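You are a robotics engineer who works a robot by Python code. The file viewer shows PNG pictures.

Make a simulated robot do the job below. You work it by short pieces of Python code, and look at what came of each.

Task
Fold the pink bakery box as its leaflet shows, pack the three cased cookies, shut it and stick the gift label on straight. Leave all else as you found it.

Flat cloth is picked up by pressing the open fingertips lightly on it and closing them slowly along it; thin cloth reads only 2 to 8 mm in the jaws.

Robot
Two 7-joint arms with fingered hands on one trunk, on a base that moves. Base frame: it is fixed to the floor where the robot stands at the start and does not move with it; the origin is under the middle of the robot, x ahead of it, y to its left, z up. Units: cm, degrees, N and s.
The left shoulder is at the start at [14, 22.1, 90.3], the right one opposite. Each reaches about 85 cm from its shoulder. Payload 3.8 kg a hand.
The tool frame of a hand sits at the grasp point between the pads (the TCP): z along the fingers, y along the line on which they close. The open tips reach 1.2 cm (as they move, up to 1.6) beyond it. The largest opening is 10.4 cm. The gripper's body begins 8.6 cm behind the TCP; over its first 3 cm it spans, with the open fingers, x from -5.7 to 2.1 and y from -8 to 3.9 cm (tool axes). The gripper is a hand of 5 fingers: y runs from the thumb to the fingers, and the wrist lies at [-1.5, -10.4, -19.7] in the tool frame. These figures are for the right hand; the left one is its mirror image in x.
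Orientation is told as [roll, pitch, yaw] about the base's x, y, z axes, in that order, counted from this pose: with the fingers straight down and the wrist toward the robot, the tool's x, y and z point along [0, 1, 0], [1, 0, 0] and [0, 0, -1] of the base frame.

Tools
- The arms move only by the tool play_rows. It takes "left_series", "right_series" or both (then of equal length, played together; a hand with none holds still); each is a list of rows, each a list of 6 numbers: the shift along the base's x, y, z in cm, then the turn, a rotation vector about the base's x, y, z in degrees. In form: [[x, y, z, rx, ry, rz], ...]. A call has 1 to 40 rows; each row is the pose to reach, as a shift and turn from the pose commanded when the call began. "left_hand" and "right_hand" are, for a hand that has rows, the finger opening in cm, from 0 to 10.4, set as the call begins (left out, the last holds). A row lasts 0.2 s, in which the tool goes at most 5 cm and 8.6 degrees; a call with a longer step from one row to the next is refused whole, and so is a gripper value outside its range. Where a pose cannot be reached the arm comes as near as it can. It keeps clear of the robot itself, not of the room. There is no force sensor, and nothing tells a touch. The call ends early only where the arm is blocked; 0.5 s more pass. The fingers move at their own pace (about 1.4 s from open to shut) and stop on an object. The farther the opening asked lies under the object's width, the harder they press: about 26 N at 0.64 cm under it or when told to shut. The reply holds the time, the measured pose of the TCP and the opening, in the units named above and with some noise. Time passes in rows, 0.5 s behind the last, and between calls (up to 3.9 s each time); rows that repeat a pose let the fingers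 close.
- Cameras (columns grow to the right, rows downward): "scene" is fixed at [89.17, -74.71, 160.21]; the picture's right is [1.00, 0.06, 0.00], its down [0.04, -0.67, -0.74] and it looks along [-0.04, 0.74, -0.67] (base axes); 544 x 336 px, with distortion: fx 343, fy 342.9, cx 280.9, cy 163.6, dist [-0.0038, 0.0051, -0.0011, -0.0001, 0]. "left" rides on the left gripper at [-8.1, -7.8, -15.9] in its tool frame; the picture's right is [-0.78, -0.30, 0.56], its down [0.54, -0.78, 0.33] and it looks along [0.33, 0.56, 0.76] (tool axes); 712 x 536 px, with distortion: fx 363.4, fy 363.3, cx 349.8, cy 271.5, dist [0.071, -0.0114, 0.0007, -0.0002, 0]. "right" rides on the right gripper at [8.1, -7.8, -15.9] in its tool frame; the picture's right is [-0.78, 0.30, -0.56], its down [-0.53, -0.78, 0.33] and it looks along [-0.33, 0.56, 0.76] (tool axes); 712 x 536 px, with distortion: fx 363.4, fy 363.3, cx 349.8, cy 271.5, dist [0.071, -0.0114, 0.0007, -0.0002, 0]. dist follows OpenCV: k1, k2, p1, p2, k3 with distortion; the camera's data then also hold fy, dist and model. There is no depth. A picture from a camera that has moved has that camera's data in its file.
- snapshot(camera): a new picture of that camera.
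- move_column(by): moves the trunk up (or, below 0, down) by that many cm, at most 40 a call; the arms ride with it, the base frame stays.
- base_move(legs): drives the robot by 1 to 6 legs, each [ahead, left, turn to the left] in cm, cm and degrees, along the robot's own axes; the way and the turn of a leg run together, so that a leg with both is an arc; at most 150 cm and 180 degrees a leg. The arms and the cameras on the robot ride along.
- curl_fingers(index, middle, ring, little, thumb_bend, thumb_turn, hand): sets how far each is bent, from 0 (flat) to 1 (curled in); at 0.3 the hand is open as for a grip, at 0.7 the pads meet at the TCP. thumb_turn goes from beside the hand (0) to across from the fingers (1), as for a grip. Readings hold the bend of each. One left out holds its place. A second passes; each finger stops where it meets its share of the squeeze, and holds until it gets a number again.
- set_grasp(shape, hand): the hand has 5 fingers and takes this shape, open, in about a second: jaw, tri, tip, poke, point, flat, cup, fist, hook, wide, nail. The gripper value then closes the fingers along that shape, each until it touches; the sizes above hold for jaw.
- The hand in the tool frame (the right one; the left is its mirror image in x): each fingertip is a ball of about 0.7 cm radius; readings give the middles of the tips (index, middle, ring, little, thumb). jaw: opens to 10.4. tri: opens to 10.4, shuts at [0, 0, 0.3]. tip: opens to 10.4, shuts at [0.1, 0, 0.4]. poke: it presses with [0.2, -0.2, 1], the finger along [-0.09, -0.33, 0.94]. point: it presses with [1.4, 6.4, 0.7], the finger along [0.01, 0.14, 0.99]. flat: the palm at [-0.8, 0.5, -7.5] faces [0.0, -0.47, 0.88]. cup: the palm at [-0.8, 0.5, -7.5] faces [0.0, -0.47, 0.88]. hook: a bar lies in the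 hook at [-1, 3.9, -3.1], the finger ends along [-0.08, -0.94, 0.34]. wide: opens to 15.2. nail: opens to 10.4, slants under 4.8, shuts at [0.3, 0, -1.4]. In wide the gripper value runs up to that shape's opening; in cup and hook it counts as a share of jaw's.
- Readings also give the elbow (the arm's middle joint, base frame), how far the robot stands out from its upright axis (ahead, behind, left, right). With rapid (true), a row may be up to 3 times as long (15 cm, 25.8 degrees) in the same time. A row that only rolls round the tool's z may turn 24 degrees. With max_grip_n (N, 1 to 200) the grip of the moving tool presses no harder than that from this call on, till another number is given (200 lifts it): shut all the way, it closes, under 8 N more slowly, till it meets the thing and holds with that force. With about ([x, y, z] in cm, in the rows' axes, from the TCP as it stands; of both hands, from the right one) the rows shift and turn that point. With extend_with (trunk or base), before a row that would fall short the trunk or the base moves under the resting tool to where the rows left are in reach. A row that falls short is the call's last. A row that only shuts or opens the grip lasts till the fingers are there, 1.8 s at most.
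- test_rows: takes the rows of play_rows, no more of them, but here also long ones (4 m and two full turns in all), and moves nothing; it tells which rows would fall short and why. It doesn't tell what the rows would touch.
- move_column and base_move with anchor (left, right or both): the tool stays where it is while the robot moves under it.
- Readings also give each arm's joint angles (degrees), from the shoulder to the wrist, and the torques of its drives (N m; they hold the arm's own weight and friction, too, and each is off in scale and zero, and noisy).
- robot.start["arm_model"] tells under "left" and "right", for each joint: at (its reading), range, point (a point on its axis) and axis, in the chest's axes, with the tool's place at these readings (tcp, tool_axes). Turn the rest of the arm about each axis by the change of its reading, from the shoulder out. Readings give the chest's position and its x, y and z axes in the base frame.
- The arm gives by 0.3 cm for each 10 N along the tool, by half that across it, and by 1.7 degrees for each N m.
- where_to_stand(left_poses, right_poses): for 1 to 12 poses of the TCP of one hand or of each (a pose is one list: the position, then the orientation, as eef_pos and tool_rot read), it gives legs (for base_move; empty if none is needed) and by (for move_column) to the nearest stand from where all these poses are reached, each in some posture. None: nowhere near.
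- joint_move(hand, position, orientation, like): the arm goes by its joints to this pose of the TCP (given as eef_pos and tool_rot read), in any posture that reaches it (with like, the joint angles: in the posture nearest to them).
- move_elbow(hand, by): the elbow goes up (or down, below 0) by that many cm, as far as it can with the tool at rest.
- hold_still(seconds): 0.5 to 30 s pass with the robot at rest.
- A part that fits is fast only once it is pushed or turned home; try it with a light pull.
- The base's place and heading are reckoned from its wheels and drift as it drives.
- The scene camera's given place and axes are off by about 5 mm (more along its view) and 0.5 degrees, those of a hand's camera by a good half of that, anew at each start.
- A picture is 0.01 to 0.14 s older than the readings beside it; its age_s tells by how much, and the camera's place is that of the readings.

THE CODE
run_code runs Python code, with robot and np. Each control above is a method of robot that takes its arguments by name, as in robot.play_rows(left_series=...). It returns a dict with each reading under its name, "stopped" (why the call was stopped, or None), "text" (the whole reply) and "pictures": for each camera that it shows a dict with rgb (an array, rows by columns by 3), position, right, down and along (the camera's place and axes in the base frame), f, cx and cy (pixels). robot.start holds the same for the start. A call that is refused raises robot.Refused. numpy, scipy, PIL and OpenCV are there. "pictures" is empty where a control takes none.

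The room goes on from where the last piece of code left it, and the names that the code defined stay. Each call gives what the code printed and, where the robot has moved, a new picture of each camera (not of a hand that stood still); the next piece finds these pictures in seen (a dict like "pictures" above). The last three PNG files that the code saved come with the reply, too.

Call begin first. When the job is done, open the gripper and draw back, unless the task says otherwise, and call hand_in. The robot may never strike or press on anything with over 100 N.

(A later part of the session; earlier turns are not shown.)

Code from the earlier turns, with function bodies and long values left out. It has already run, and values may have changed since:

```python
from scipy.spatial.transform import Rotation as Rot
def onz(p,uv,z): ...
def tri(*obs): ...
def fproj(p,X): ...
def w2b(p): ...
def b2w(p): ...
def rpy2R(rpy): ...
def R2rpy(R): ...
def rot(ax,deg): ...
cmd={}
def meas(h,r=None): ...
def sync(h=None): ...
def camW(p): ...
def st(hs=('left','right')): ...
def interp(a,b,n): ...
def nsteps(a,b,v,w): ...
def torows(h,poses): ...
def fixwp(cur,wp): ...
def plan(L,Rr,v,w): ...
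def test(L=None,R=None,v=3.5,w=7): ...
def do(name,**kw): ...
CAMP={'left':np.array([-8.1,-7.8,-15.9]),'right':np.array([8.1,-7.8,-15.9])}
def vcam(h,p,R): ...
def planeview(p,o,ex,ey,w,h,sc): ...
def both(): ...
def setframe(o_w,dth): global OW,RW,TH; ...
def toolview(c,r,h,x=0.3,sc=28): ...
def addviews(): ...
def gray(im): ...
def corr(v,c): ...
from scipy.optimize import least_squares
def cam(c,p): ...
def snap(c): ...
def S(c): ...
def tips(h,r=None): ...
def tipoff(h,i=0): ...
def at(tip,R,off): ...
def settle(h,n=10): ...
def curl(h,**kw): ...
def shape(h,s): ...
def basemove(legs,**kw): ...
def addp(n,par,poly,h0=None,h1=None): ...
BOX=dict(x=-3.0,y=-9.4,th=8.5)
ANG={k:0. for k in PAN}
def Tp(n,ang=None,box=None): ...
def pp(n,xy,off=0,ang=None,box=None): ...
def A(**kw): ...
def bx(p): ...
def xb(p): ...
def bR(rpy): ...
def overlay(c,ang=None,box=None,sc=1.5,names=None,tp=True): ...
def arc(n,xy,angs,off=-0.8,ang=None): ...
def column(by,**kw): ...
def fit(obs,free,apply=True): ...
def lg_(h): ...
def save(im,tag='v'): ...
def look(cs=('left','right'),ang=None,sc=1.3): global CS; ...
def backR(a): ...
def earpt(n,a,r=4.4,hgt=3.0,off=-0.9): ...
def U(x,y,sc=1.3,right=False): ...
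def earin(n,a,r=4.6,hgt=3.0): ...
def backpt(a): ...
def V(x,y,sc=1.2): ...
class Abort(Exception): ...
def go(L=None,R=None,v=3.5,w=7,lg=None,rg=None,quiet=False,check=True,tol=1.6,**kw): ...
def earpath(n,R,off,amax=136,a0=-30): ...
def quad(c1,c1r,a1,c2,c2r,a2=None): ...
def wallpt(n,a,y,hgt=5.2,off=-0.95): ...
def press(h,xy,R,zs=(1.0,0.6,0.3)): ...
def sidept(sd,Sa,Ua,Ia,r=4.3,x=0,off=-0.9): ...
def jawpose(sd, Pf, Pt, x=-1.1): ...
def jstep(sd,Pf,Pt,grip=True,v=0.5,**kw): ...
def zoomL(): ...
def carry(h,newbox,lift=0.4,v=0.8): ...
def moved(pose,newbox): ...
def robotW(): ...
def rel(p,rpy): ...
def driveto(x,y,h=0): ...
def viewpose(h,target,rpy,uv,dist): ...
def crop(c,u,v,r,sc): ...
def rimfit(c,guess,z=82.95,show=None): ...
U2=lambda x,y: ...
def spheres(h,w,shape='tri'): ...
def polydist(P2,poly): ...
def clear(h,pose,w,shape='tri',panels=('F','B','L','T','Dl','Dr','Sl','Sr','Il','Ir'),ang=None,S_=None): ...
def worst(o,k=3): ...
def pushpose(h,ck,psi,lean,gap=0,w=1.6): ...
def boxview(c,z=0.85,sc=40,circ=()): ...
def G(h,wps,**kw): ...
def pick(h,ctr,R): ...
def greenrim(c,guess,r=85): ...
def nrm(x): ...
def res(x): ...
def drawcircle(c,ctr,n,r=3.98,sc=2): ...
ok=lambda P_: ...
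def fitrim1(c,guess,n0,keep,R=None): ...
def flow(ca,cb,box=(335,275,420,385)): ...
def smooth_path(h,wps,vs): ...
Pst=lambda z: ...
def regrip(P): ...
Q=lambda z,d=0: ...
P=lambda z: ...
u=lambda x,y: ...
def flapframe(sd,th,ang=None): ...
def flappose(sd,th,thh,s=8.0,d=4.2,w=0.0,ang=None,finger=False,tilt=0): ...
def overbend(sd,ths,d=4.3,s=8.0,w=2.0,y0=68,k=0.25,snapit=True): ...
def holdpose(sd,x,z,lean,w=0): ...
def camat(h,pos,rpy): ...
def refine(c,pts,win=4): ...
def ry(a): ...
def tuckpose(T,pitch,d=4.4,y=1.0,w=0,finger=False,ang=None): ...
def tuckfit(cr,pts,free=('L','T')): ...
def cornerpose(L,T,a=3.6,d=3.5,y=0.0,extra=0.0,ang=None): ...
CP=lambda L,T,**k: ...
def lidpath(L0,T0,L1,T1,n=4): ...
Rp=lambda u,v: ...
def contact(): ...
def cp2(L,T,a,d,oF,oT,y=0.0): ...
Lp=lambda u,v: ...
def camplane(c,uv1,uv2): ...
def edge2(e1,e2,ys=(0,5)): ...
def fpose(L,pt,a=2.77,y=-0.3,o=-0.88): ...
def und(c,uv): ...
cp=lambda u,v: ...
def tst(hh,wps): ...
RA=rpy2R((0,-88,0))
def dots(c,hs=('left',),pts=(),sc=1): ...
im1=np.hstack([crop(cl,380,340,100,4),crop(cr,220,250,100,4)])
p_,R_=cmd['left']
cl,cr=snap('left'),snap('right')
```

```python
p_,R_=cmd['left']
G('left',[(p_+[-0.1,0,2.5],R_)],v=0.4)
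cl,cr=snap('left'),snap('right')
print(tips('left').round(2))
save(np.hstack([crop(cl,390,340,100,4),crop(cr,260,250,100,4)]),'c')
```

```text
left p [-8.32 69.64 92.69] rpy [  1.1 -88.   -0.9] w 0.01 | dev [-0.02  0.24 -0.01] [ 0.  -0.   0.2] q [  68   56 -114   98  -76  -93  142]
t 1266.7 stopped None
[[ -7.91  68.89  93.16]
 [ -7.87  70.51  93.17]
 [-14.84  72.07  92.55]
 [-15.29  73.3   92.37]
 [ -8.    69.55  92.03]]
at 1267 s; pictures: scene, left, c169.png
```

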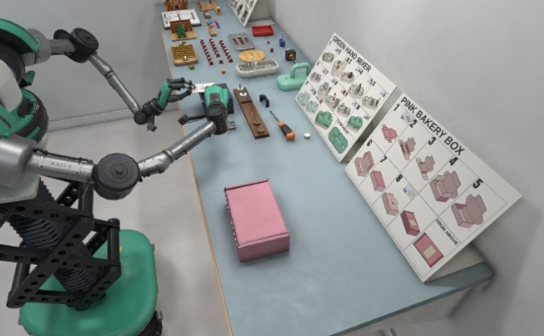

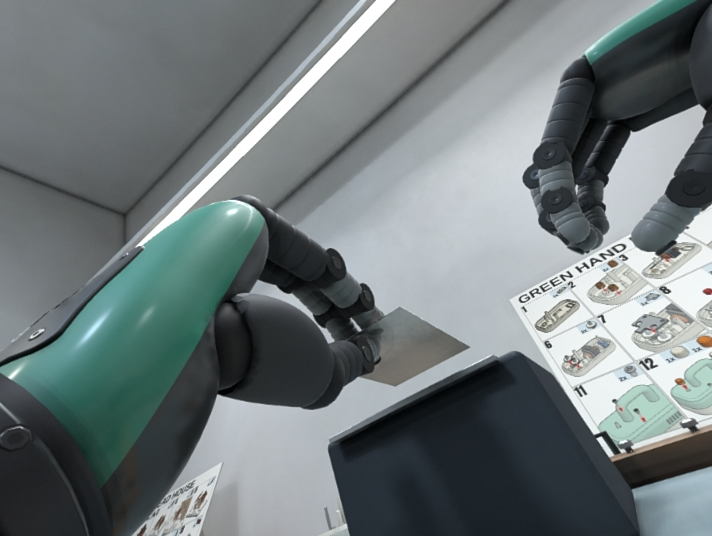

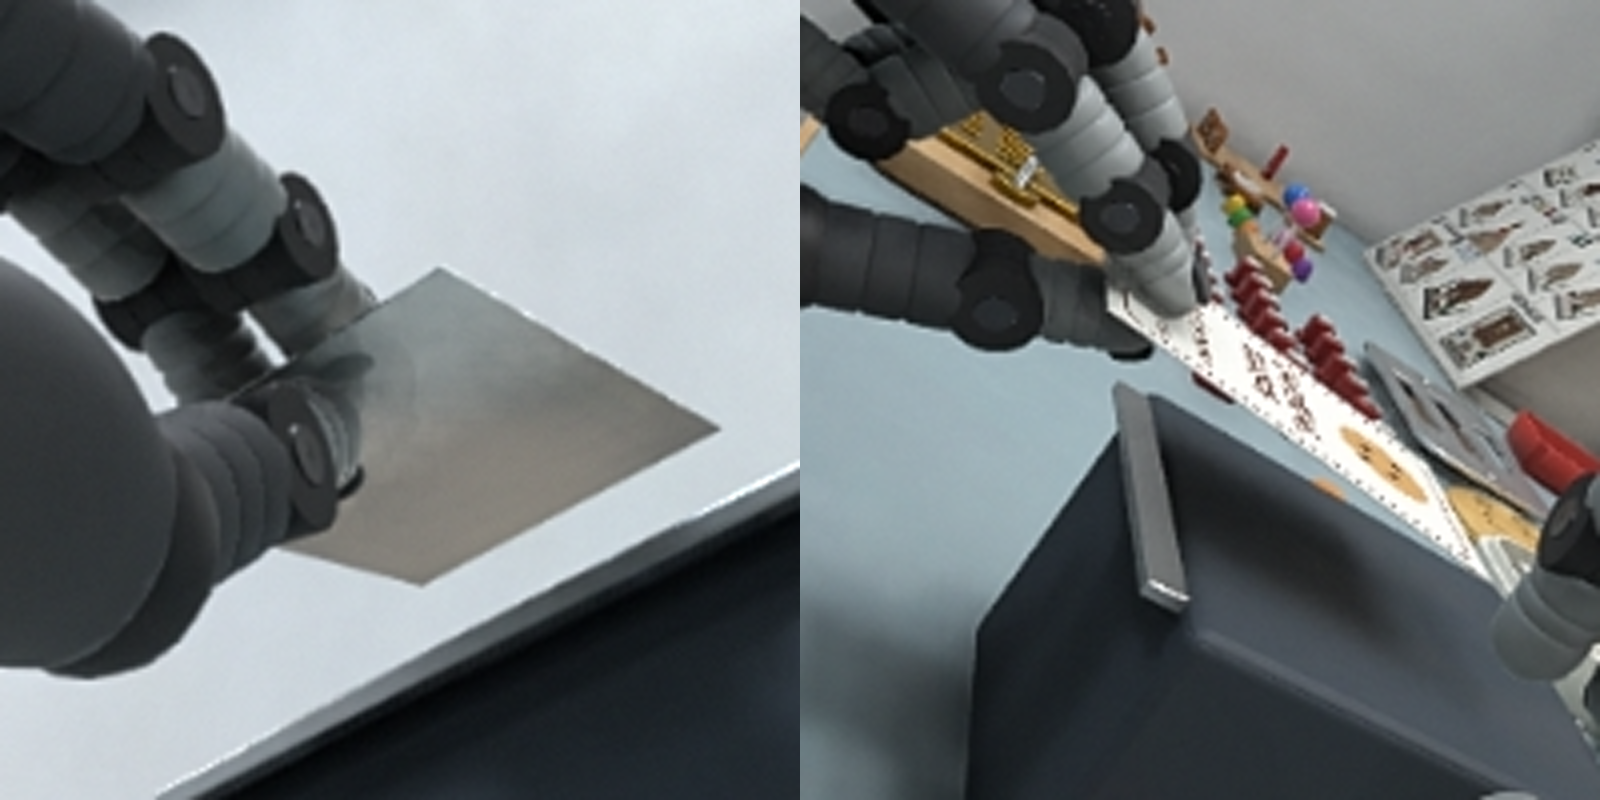

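```python
LL=np.array([[4.53,3.02,0],[-4.53,3.02,0],[-4.53,-3.02,0],[4.53,-3.02,0]]) # far-left, near-left, near-right, far-right
def labfit(obs,X0,prior=None):
    def f(x):
        R=Rot.from_rotvec(x[3:]).as_matrix()@X0[1];p=X0[0]+x[:3]
        r=[fproj(c,(p+R@LL[i])[None])[0]-np.array(uv) for c,i,uv in obs]
        if prior is not None: r.append([20*(R[:,2]@(prior-p))])
        return np.concatenate(r)
    s_=least_squares(f,np.zeros(6));x=s_.x
    R=Rot.from_rotvec(x[3:]).as_matrix()@X0[1];p=X0[0]+x[:3]
    print('label',p.round(2),Rot.from_matrix(R).as_euler('xyz',degrees=True).round(1),'res',f(x).round(1))
    return p,R
tp=tips('left');mid=((tp[0]+tp[1])/2+tp[4])/2
lab=labfit([(cl,2,(399.3,306.3)),(cl,3,(469.7,346.8)),(cl,0,(395.5,386.3)),(cr,2,(236.8,225.5)),(cr,1,(236.5,212))][:4],(np.array([-4.4,69.5,92.3]),np.eye(3)),mid)
pm,Rm=meas('left')[:2];LT=(Rm.T@(lab[0]-pm),Rm.T@lab[1]);print(LT[0].round(2))
o,h=robotW()
RP=rpy2R((0,-72,-2))
for xr,yr in [(-57,2),(-56,-2),(-58,0)]:
    d=np.array([o[0]-xr,o[1]-yr,0])
    pk=np.array([-6.3,6.5,91.])+d
    print(xr,yr,tst('left',[(cmd['left'][0]+[0,0,4],rpy2R((0,-80,0))),(pk+[0,0,6],RP),(pk,RP),(pk+[0,0,-0.7],rpy2R((0,-60,-2))),(pk+[-5,0,0],rpy2R((0,-60,-2)))]))
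    for yaw in (30,60,80):
        pr=np.array([1.2,6.3,90.])+d
        print('   R',yaw,tst('right',[(np.array([-10,40,102.]),rpy2R((0,-10,40))),(pr+[0,0,8],rpy2R((0,-10,yaw))),(pr,rpy2R((0,-10,yaw)))]))
```

```text
label [-4.34 69.67 92.23] [ 0.7  5.4 -1.5] res [-0.  -0.1  0.3  0.1 -0.3 -0.3  0.4 -0.4  0.5]
[ 0.02 -0.32  4.  ]
-57 2 every row is in reach
   R 30 every row is in reach
   R 60 every row is in reach
   R 80 every row is in reach
-56 -2 every row is in reach
   R 30 every row is in reach
   R 60 every row is in reach
   R 80 every row is in reach
-58 0 every row is in reach
   R 30 every row is in reach
   R 60 every row is in reach
   R 80 every row is in reach
at 1267 s; pictures: scene
```

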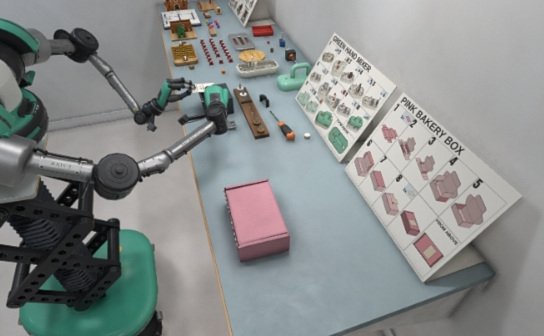

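```python
G('right',[(np.array([-5,52,98.]),rpy2R((0,-40,75))),(np.array([-10,38,104.]),rpy2R((0,-15,50))),(np.array([-12,28,104.]),rpy2R((0,-10,40)))],v=4.5,w=8)
G('left',[(cmd['left'][0]+[0,0,4],rpy2R((0,-82,0))),(np.array([-11.5,50.2,96.]),rpy2R((0,-74,-1)))],v=2.5,w=4)
c_=snap('left')
driveto(-57,0)
save(np.hstack([crop(c_,410,340,100,4),crop(snap('left'),410,340,100,4)]),'c')
```

```text
right p [-12.21  27.79 103.82] rpy [ -0.1 -10.2  40.2] w 1.45 | dev [-0.21 -0.21 -0.18] [ 0.1 -0.2  0.2] q [112  69 -98 117  90 -47  11]
t 1269.1 stopped None
left p [-11.65  50.14  95.96] rpy [ -0.4 -73.7  -0.5] w 0.01 | dev [-0.15 -0.06 -0.04] [-0.1  0.3  0.1] q [  70   39 -107  116  -57  -93  110]
t 1271.6 stopped None
[31.71, -45.98, 21.6] [-57.26  -0.15   0.  ] [56.9, 39.2, 45.0, 55.3]
(array([-57.26,  -0.15]), 0.10000000000000142)
at 1275 s; pictures: scene, right, left, c170.png
```

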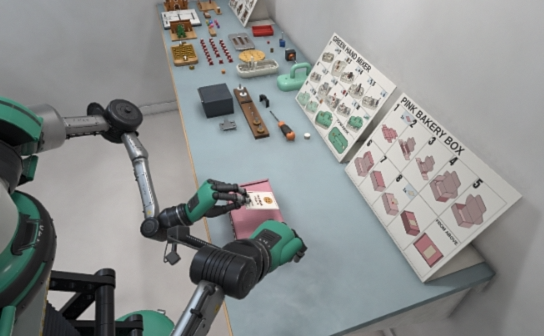

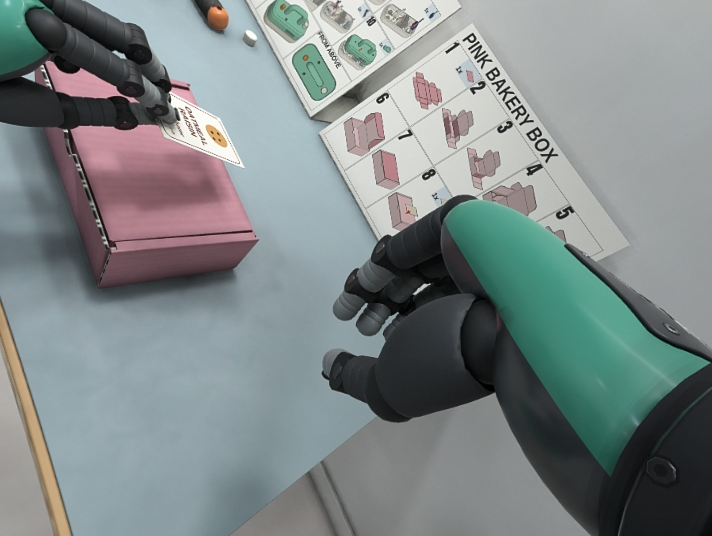

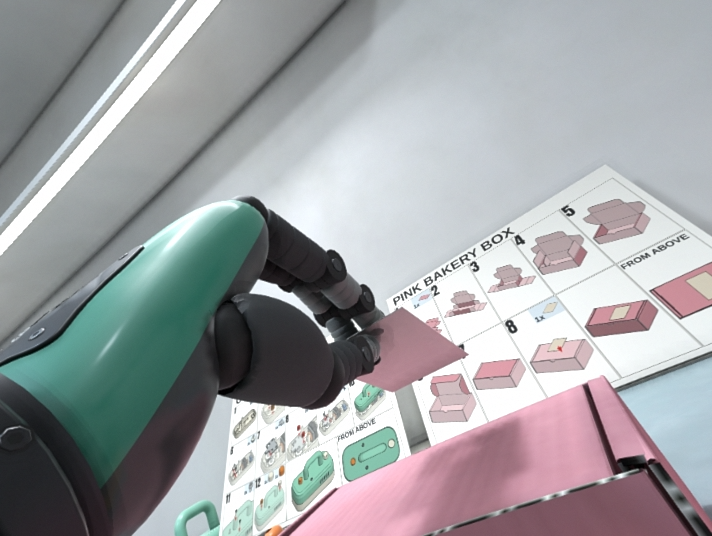

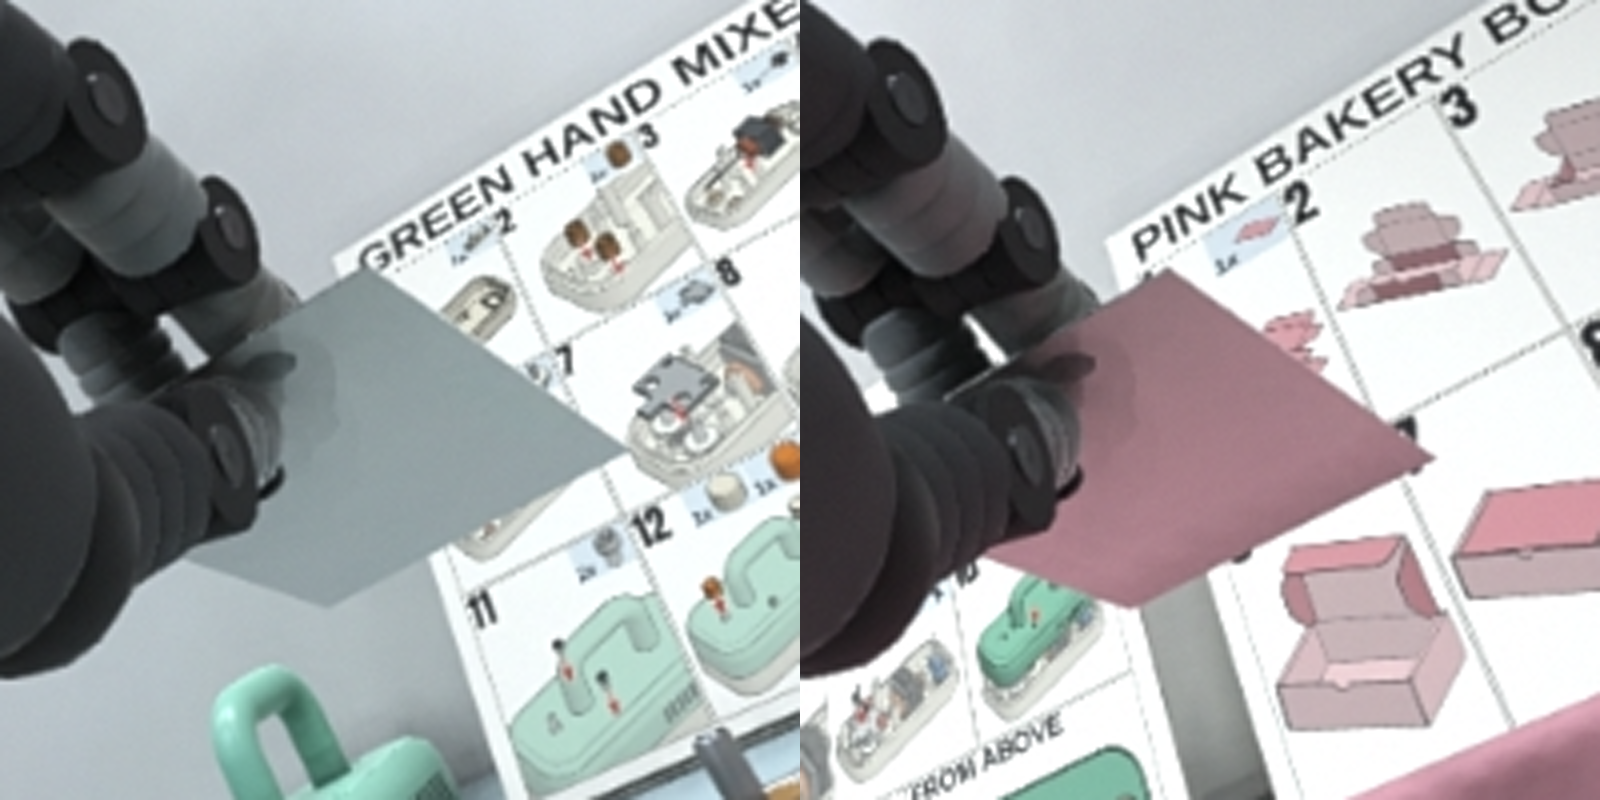

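```python
shape('right','poke')
RV=rpy2R((0,0,42))
G('right',[(np.array([3,-10,102.]),rpy2R((0,-5,40))),(np.array([7,1,96.]),RV)])
cl,cr=snap('left'),snap('right')
save(dots(cr,sc=2.2),'c')
```

```text
right [0.71, 0.93, 0.95, 0.96, 1.0, 1.0] [[0.15, -0.02, 0.28], [-0.93, -0.47, -4.67], [-2.48, -0.74, -5.49], [-3.8, -0.86, -6.17], [0.6, -0.24, -4.11]]
right p [ 7.23  0.82 96.06] rpy [ 0.1  0.1 42.2] w 0.01 | dev [ 0.23 -0.18  0.06] [0.  0.1 0.2] q [102  19 -98  66  93 -49   6]
t 1280.4 stopped None
at 1280 s; pictures: scene, right, c171.png
```

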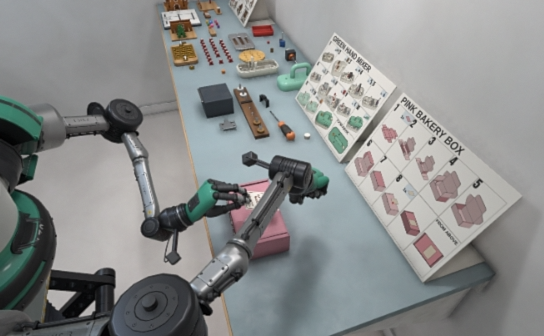

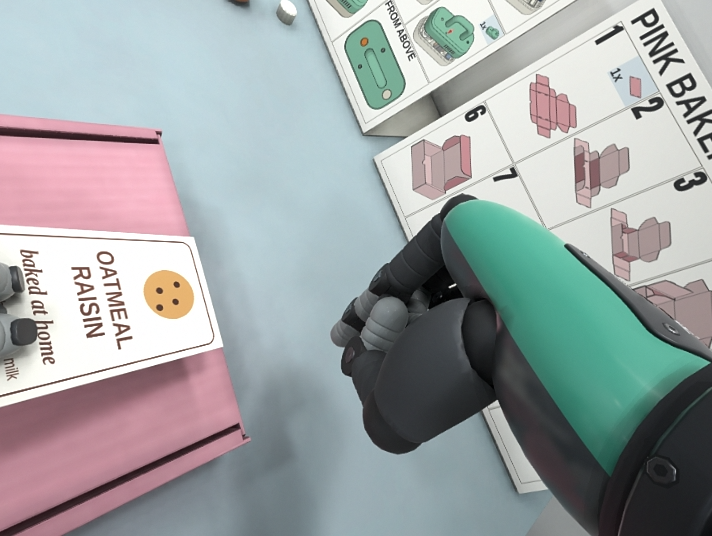

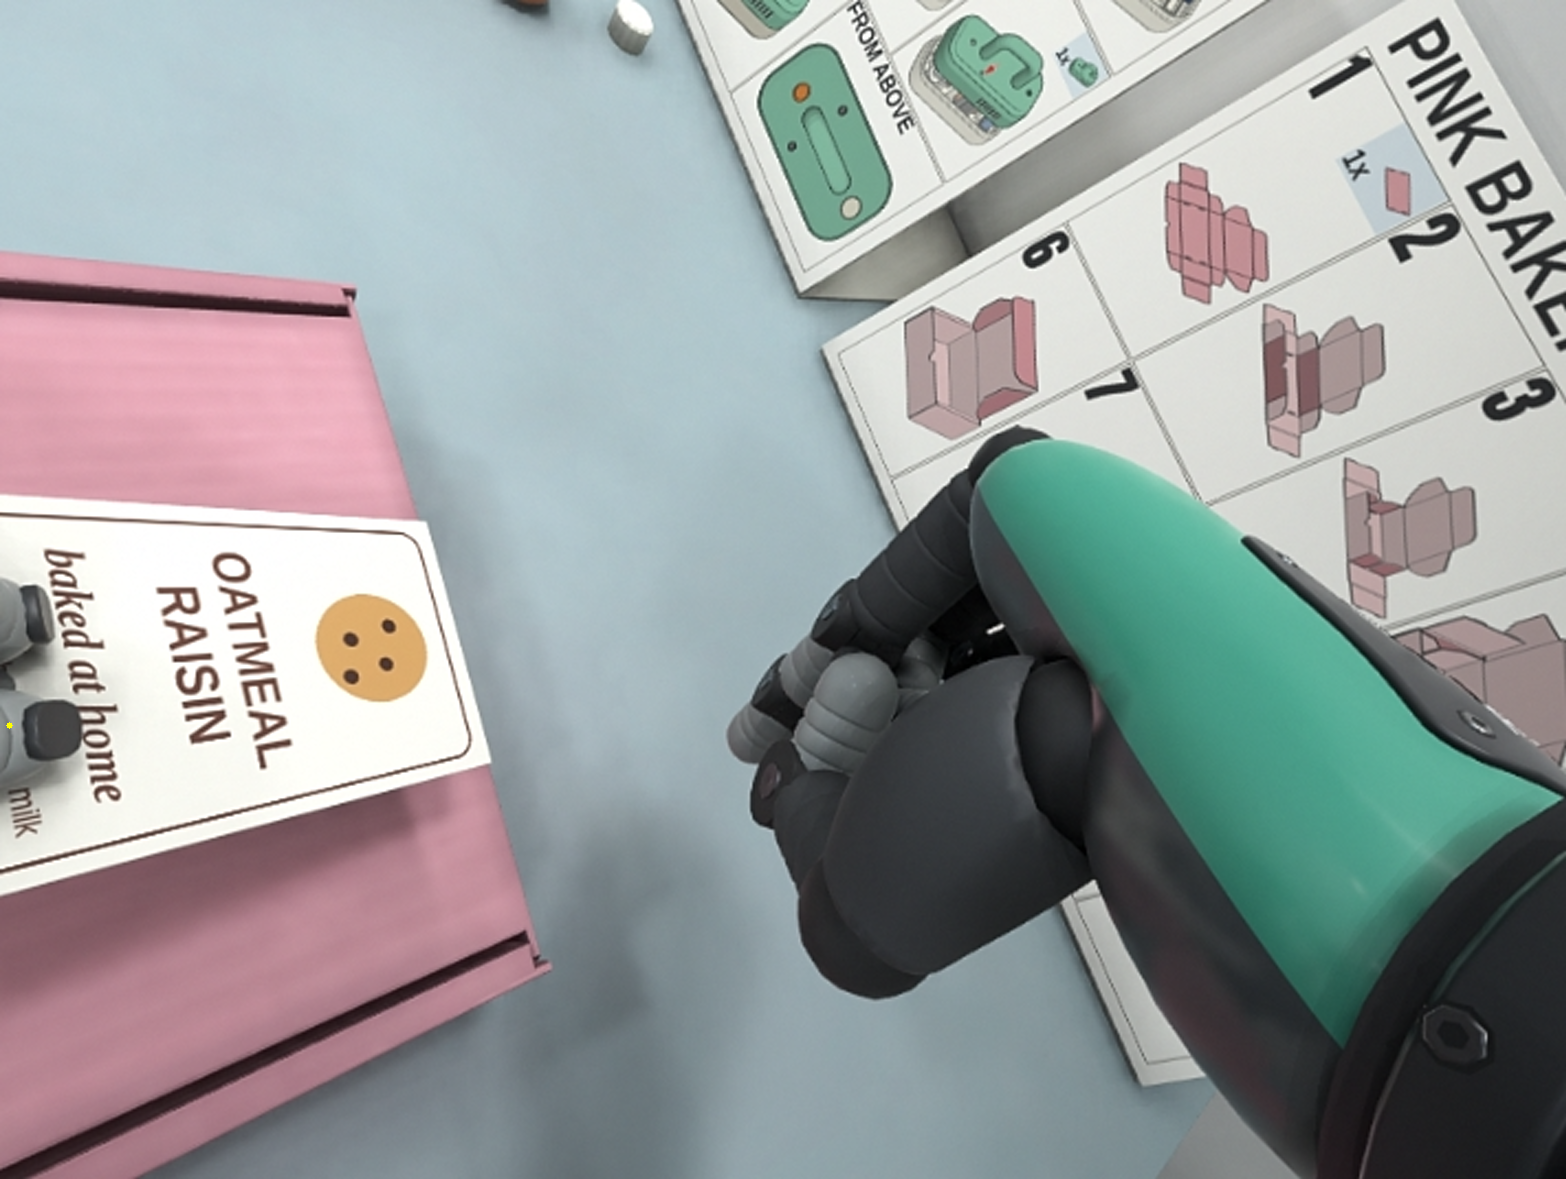

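```python
R2=rot('y',20)@RV
cpos=np.array([-1,0.5,116.]);p2=cpos-R2@CAMP['right'];print(p2.round(1),R2rpy(R2))
G('right',[(p2,R2)])
cl,cr=snap('left'),snap('right')
save(crop(cr,210,280,200,3.6),'c')
save(crop(cl,500,400,200,3),'d')
```

```text
[ 4.1 -0.3 97.2] [13.69 14.72 43.78]
right p [ 4.22 -0.38 97.2 ] rpy [13.9 14.5 43.9] w 0.01 | dev [ 0.12 -0.08 -0.02] [ 0.3 -0.   0.1] q [100  13 -92  49 108 -70  -4]
t 1281.4 stopped None
at 1281 s; pictures: scene, right, c172.png, d173.png
```

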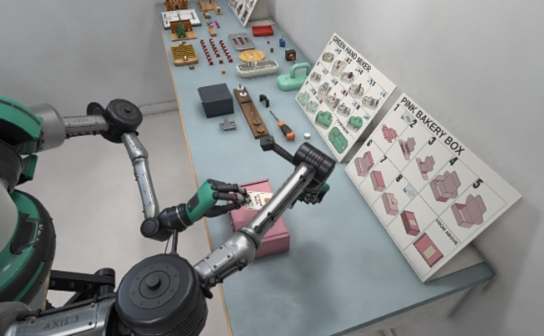

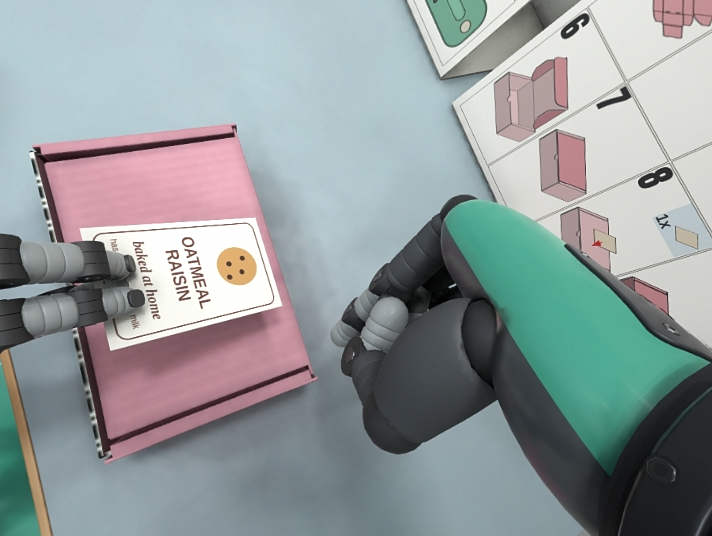

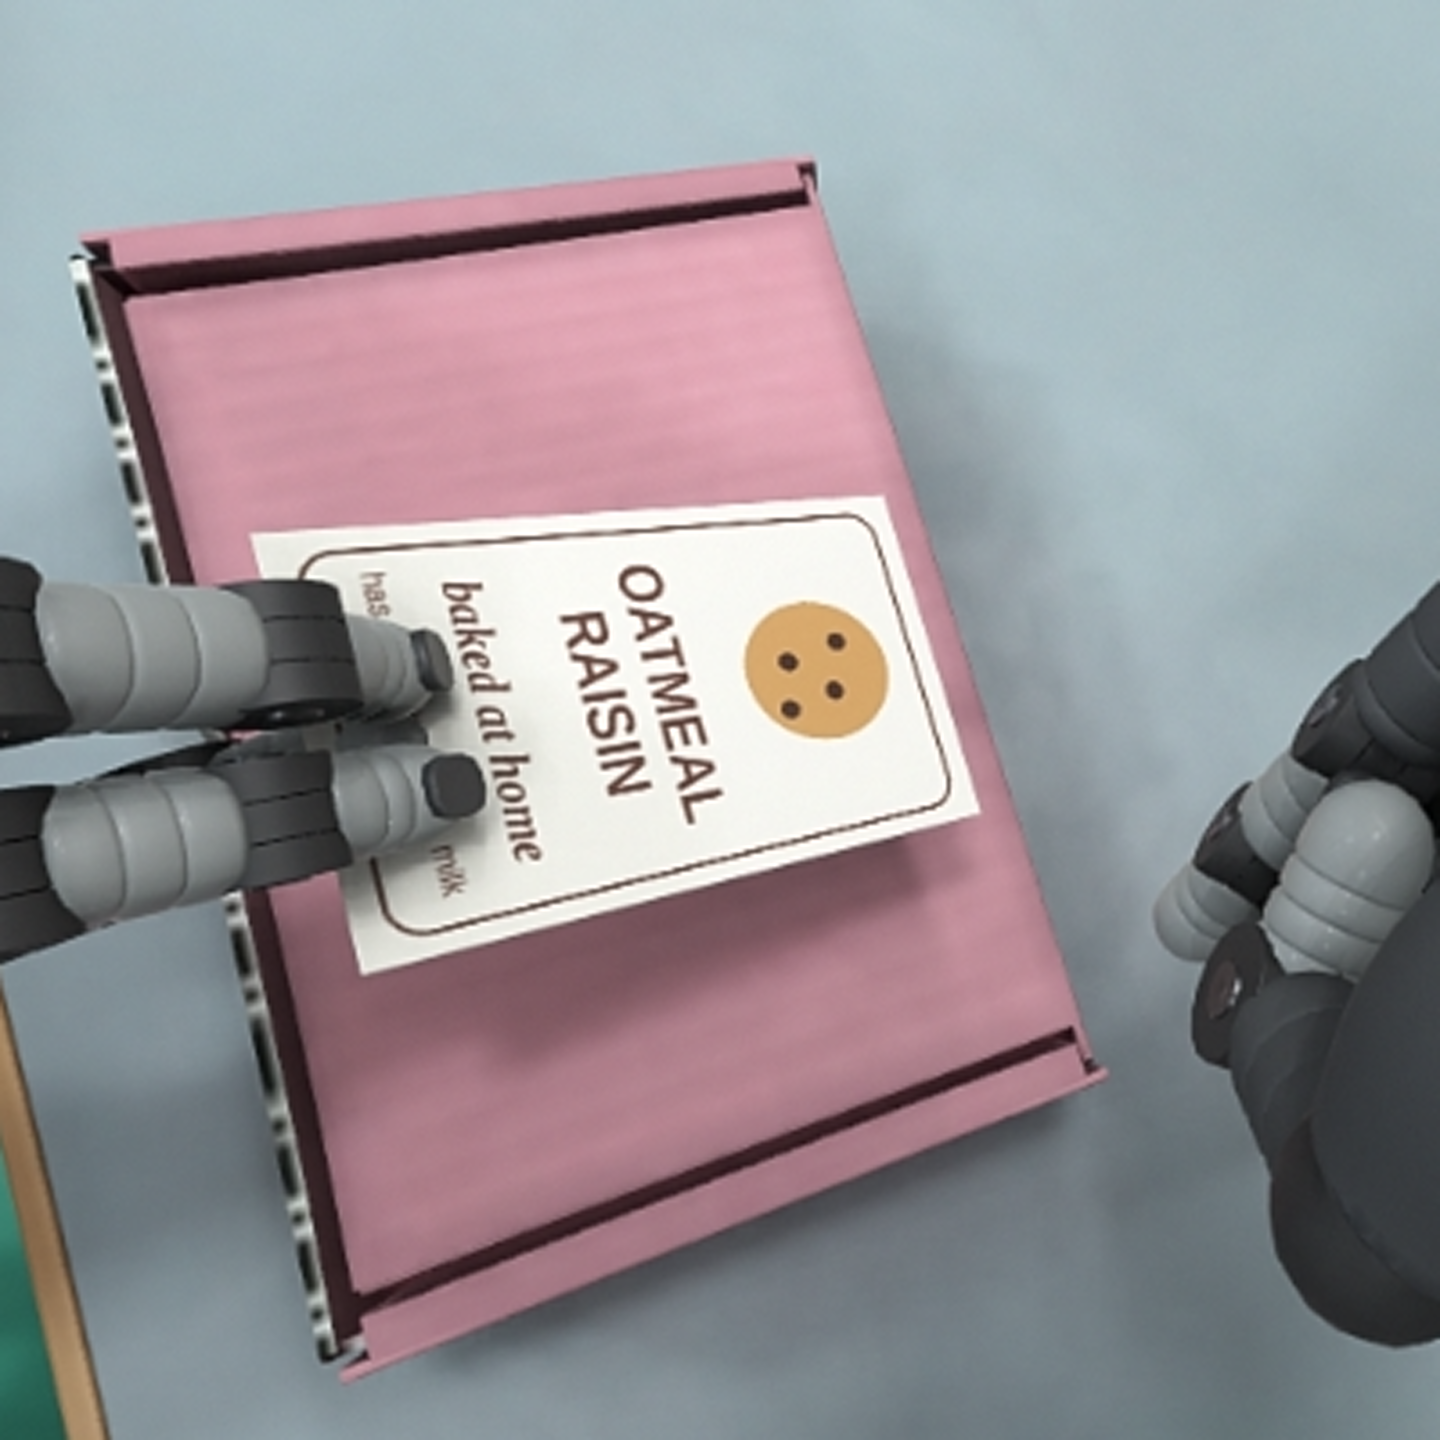

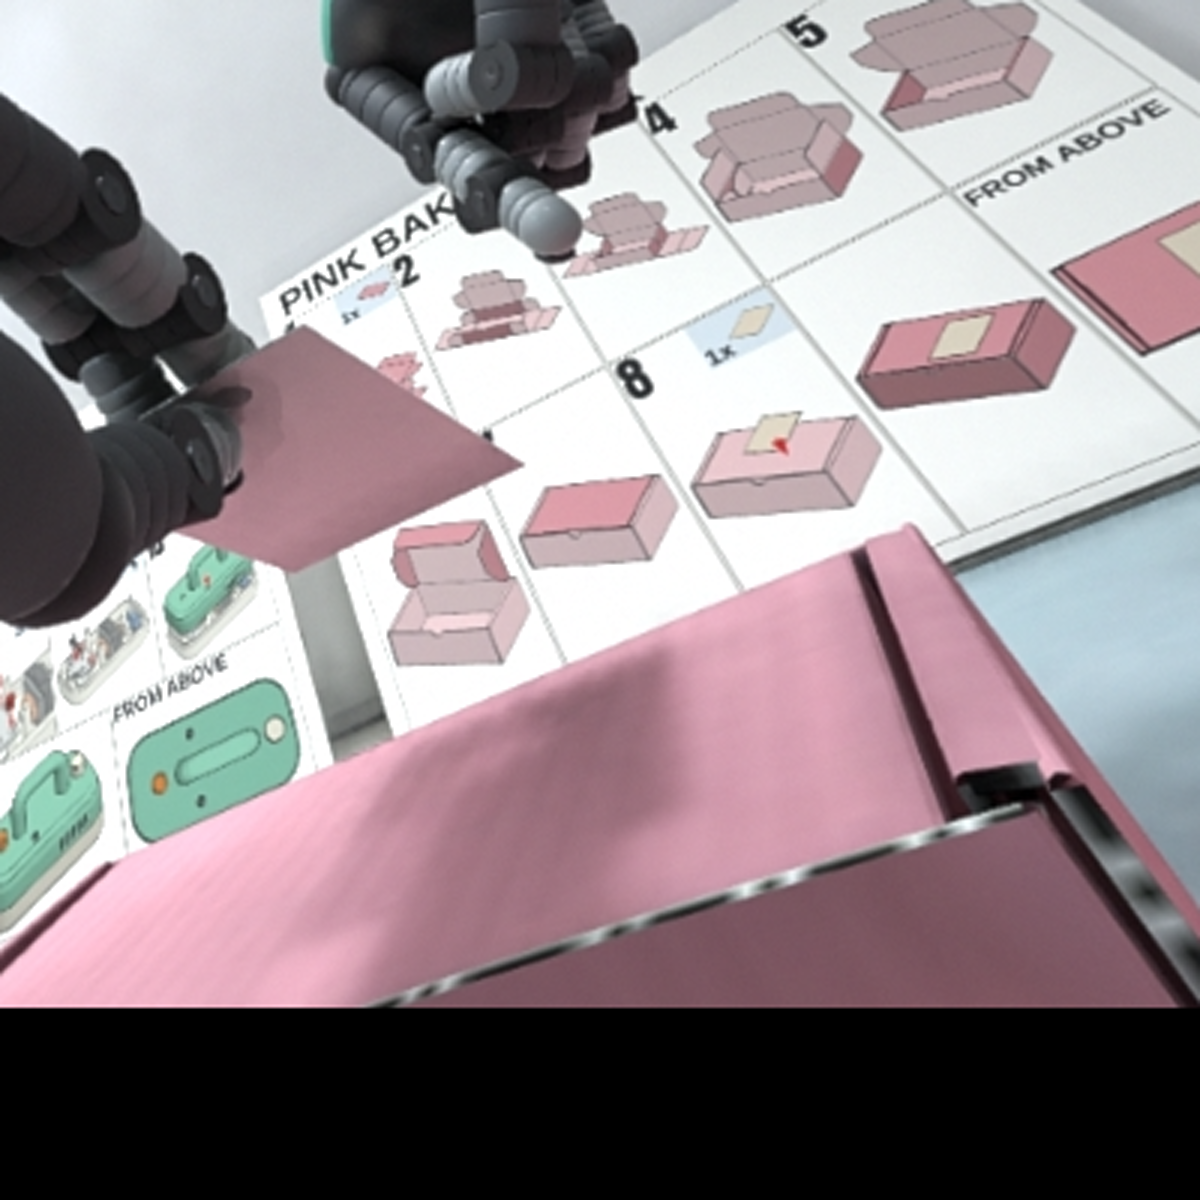

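```python
Rp=lambda u,v:np.array([10+(u+.5)/3.6-.5,80+(v+.5)/3.6-.5]);Lp=lambda u,v:np.array([300+(u+.5)/3-.5,200+(v+.5)/3-.5])
print('label',[tri((cr,Rp(*a)),(cl,Lp(*b))) for a,b in [((361,974),(306,324)),((980,812),(525,465)),((885,495),(292,571))]])
print('box',[tri((cr,Rp(*a)),(cl,Lp(*b))) for a,b in [((1108,1076),(912,523)),((341,1384),(1072,778)),((1075,1025),(855,550))]])
for z in (88.75,88.95,89.15):
    Q=np.array([onz(cr,Rp(*a),z) for a in [(814,155),(79,235),(341,1384),(1108,1076)]])
    print(z,Q[:,:2].round(2).tolist(),Q.mean(0).round(2),[round(float(np.linalg.norm(Q[i]-Q[(i+1)%4])),2) for i in range(4)],
          [round(float(np.degrees(np.arctan2(*((Q[a]-Q[b])[[1,0]])))),2) for a,b in [(0,1),(3,2),(0,3),(1,2)]])
pm,Rm=meas('left')[:2]
X0=(pm+Rm@LT[0],Rm@LT[1])
obsR=[(cr,0,Rp(885,495)),(cr,1,Rp(250,533)),(cr,2,Rp(361,974)),(cr,3,Rp(980,812))]
obsL=[(cl,2,Lp(306,324)),(cl,3,Lp(525,465)),(cl,0,Lp(292,571))]
labfit(obsR,X0);lab=labfit(obsR+obsL,X0);st()
```

```text
label [(array([-6.35,  3.16, 96.02]), [0.05, 0.05]), (array([ 1.91,  2.75, 92.56]), [0.07, 0.07]), (array([ 2.34,  8.72, 92.79]), [0.11, 0.11])]
box [(array([ 2.94, -2.64, 88.64]), [0.04, 0.04]), (array([-10.1 ,  -1.81,  88.65]), [0.04, 0.04]), (array([ 2.69, -1.51, 88.62]), [0.0, 0.0])]
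88.75 [[4.32, 18.04], [-8.69, 18.89], [-10.06, -1.85], [2.92, -2.67]] [-2.88  8.11 88.75] [13.04, 20.79, 13.01, 20.75] [-3.75, -3.6, 86.12, 86.22]
88.95 [[4.28, 17.91], [-8.64, 18.75], [-10.0, -1.83], [2.89, -2.65]] [-2.87  8.04 88.95] [12.95, 20.63, 12.91, 20.6] [-3.75, -3.6, 86.12, 86.22]
89.15 [[4.24, 17.77], [-8.58, 18.61], [-9.93, -1.82], [2.86, -2.63]] [-2.85  7.98 89.15] [12.85, 20.48, 12.81, 20.44] [-3.75, -3.6, 86.12, 86.22]
label [-2.01  5.94 94.13] [ 2.6 22.2 -3.2] res [-0.3 -0.2  0.2 -0.  -0.1  0.   0.1  0.2]
label [-1.98  5.94 94.36] [ 1.8 22.4 -2.9] res [-0.4 -1.5 -1.5 -1.3 -0.6 -0.3  1.2 -0.9  1.4 -0.   1.9 -0.7  2.   0.6]
left p [-5.59  6.15 96.07] rpy [ -0.6 -73.7  -0.5] w 0.01 | dev [ 0.02  0.05 -0.03] [-0.  -0.1  0. ] q [  69   39 -108  116  -58  -93  110]
right p [ 4.22 -0.38 97.2 ] rpy [13.9 14.5 43.9] w 0.01 | dev [ 0.12 -0.08 -0.02] [ 0.3 -0.   0.1] q [100  13 -92  49 108 -70  -4]
t 1281.4 stopped None
at 1281 s; pictures: none, as the robot has not moved
```

```python
BOX.update(x=-2.88,y=8.1,th=-3.8);ANG.update(L=94.5,T=86)
pm,Rm=meas('left')[:2]
lab=(np.array([-2.0,5.94,94.25]),Rot.from_euler('xyz',[2.2,22.3,-3.1],degrees=True).as_matrix())
LT=(Rm.T@(lab[0]-pm),Rm.T@lab[1])
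ZL=88.68
def labtarget(pitch,dz,dx=0,dy=0):
    R=rot('z',BOX['th'])@rot('y',pitch)
    e=bx([4.68+dx,-2.03+dy,0]);e[2]=ZL+dz
    return e-R@np.array([4.53,0,0]),R
def handfor(lp):
    R=lp[1]@LT[1].T;return lp[0]-R@LT[0],R
hp=handfor(labtarget(21,0.6));print(hp[0].round(2),R2rpy(hp[1]))
print(worst(clear('left',handfor(labtarget(21,0))  ,0,'tri',panels=('F','L','Sl','Sr'))))
G('left',[hp],v=1,w=2)
do('hold_still',seconds=0.5);st(('left',))
cl,cr=snap('left'),snap('right')
save(crop(cr,180,280,150,5),'c')
save(crop(cl,450,370,130,5),'d')
```

```text
[-6.19  6.31 92.64] [ -8.65 -74.75   7.36]
[('F', (0.3, 53)), ('L', (0.7, 51)), ('table', (0.7, 0))]
left p [-6.19  6.3  92.55] rpy [ -8.  -74.8   6.7] w 0.01 | dev [ 0.   -0.01 -0.09] [ 0.2 -0.  -0. ] q [  65   37 -109  110  -62  -95  115]
t 1282.6 stopped None
left p [-6.19  6.3  92.57] rpy [ -8.  -74.8   6.6] w 0.01 | dev [ 0.   -0.01 -0.07] [ 0.2 -0.  -0.1] q [  65   37 -109  110  -62  -95  115]
t 1283.1 stopped None
at 1283 s; pictures: scene, left, c174.png, d175.png
```

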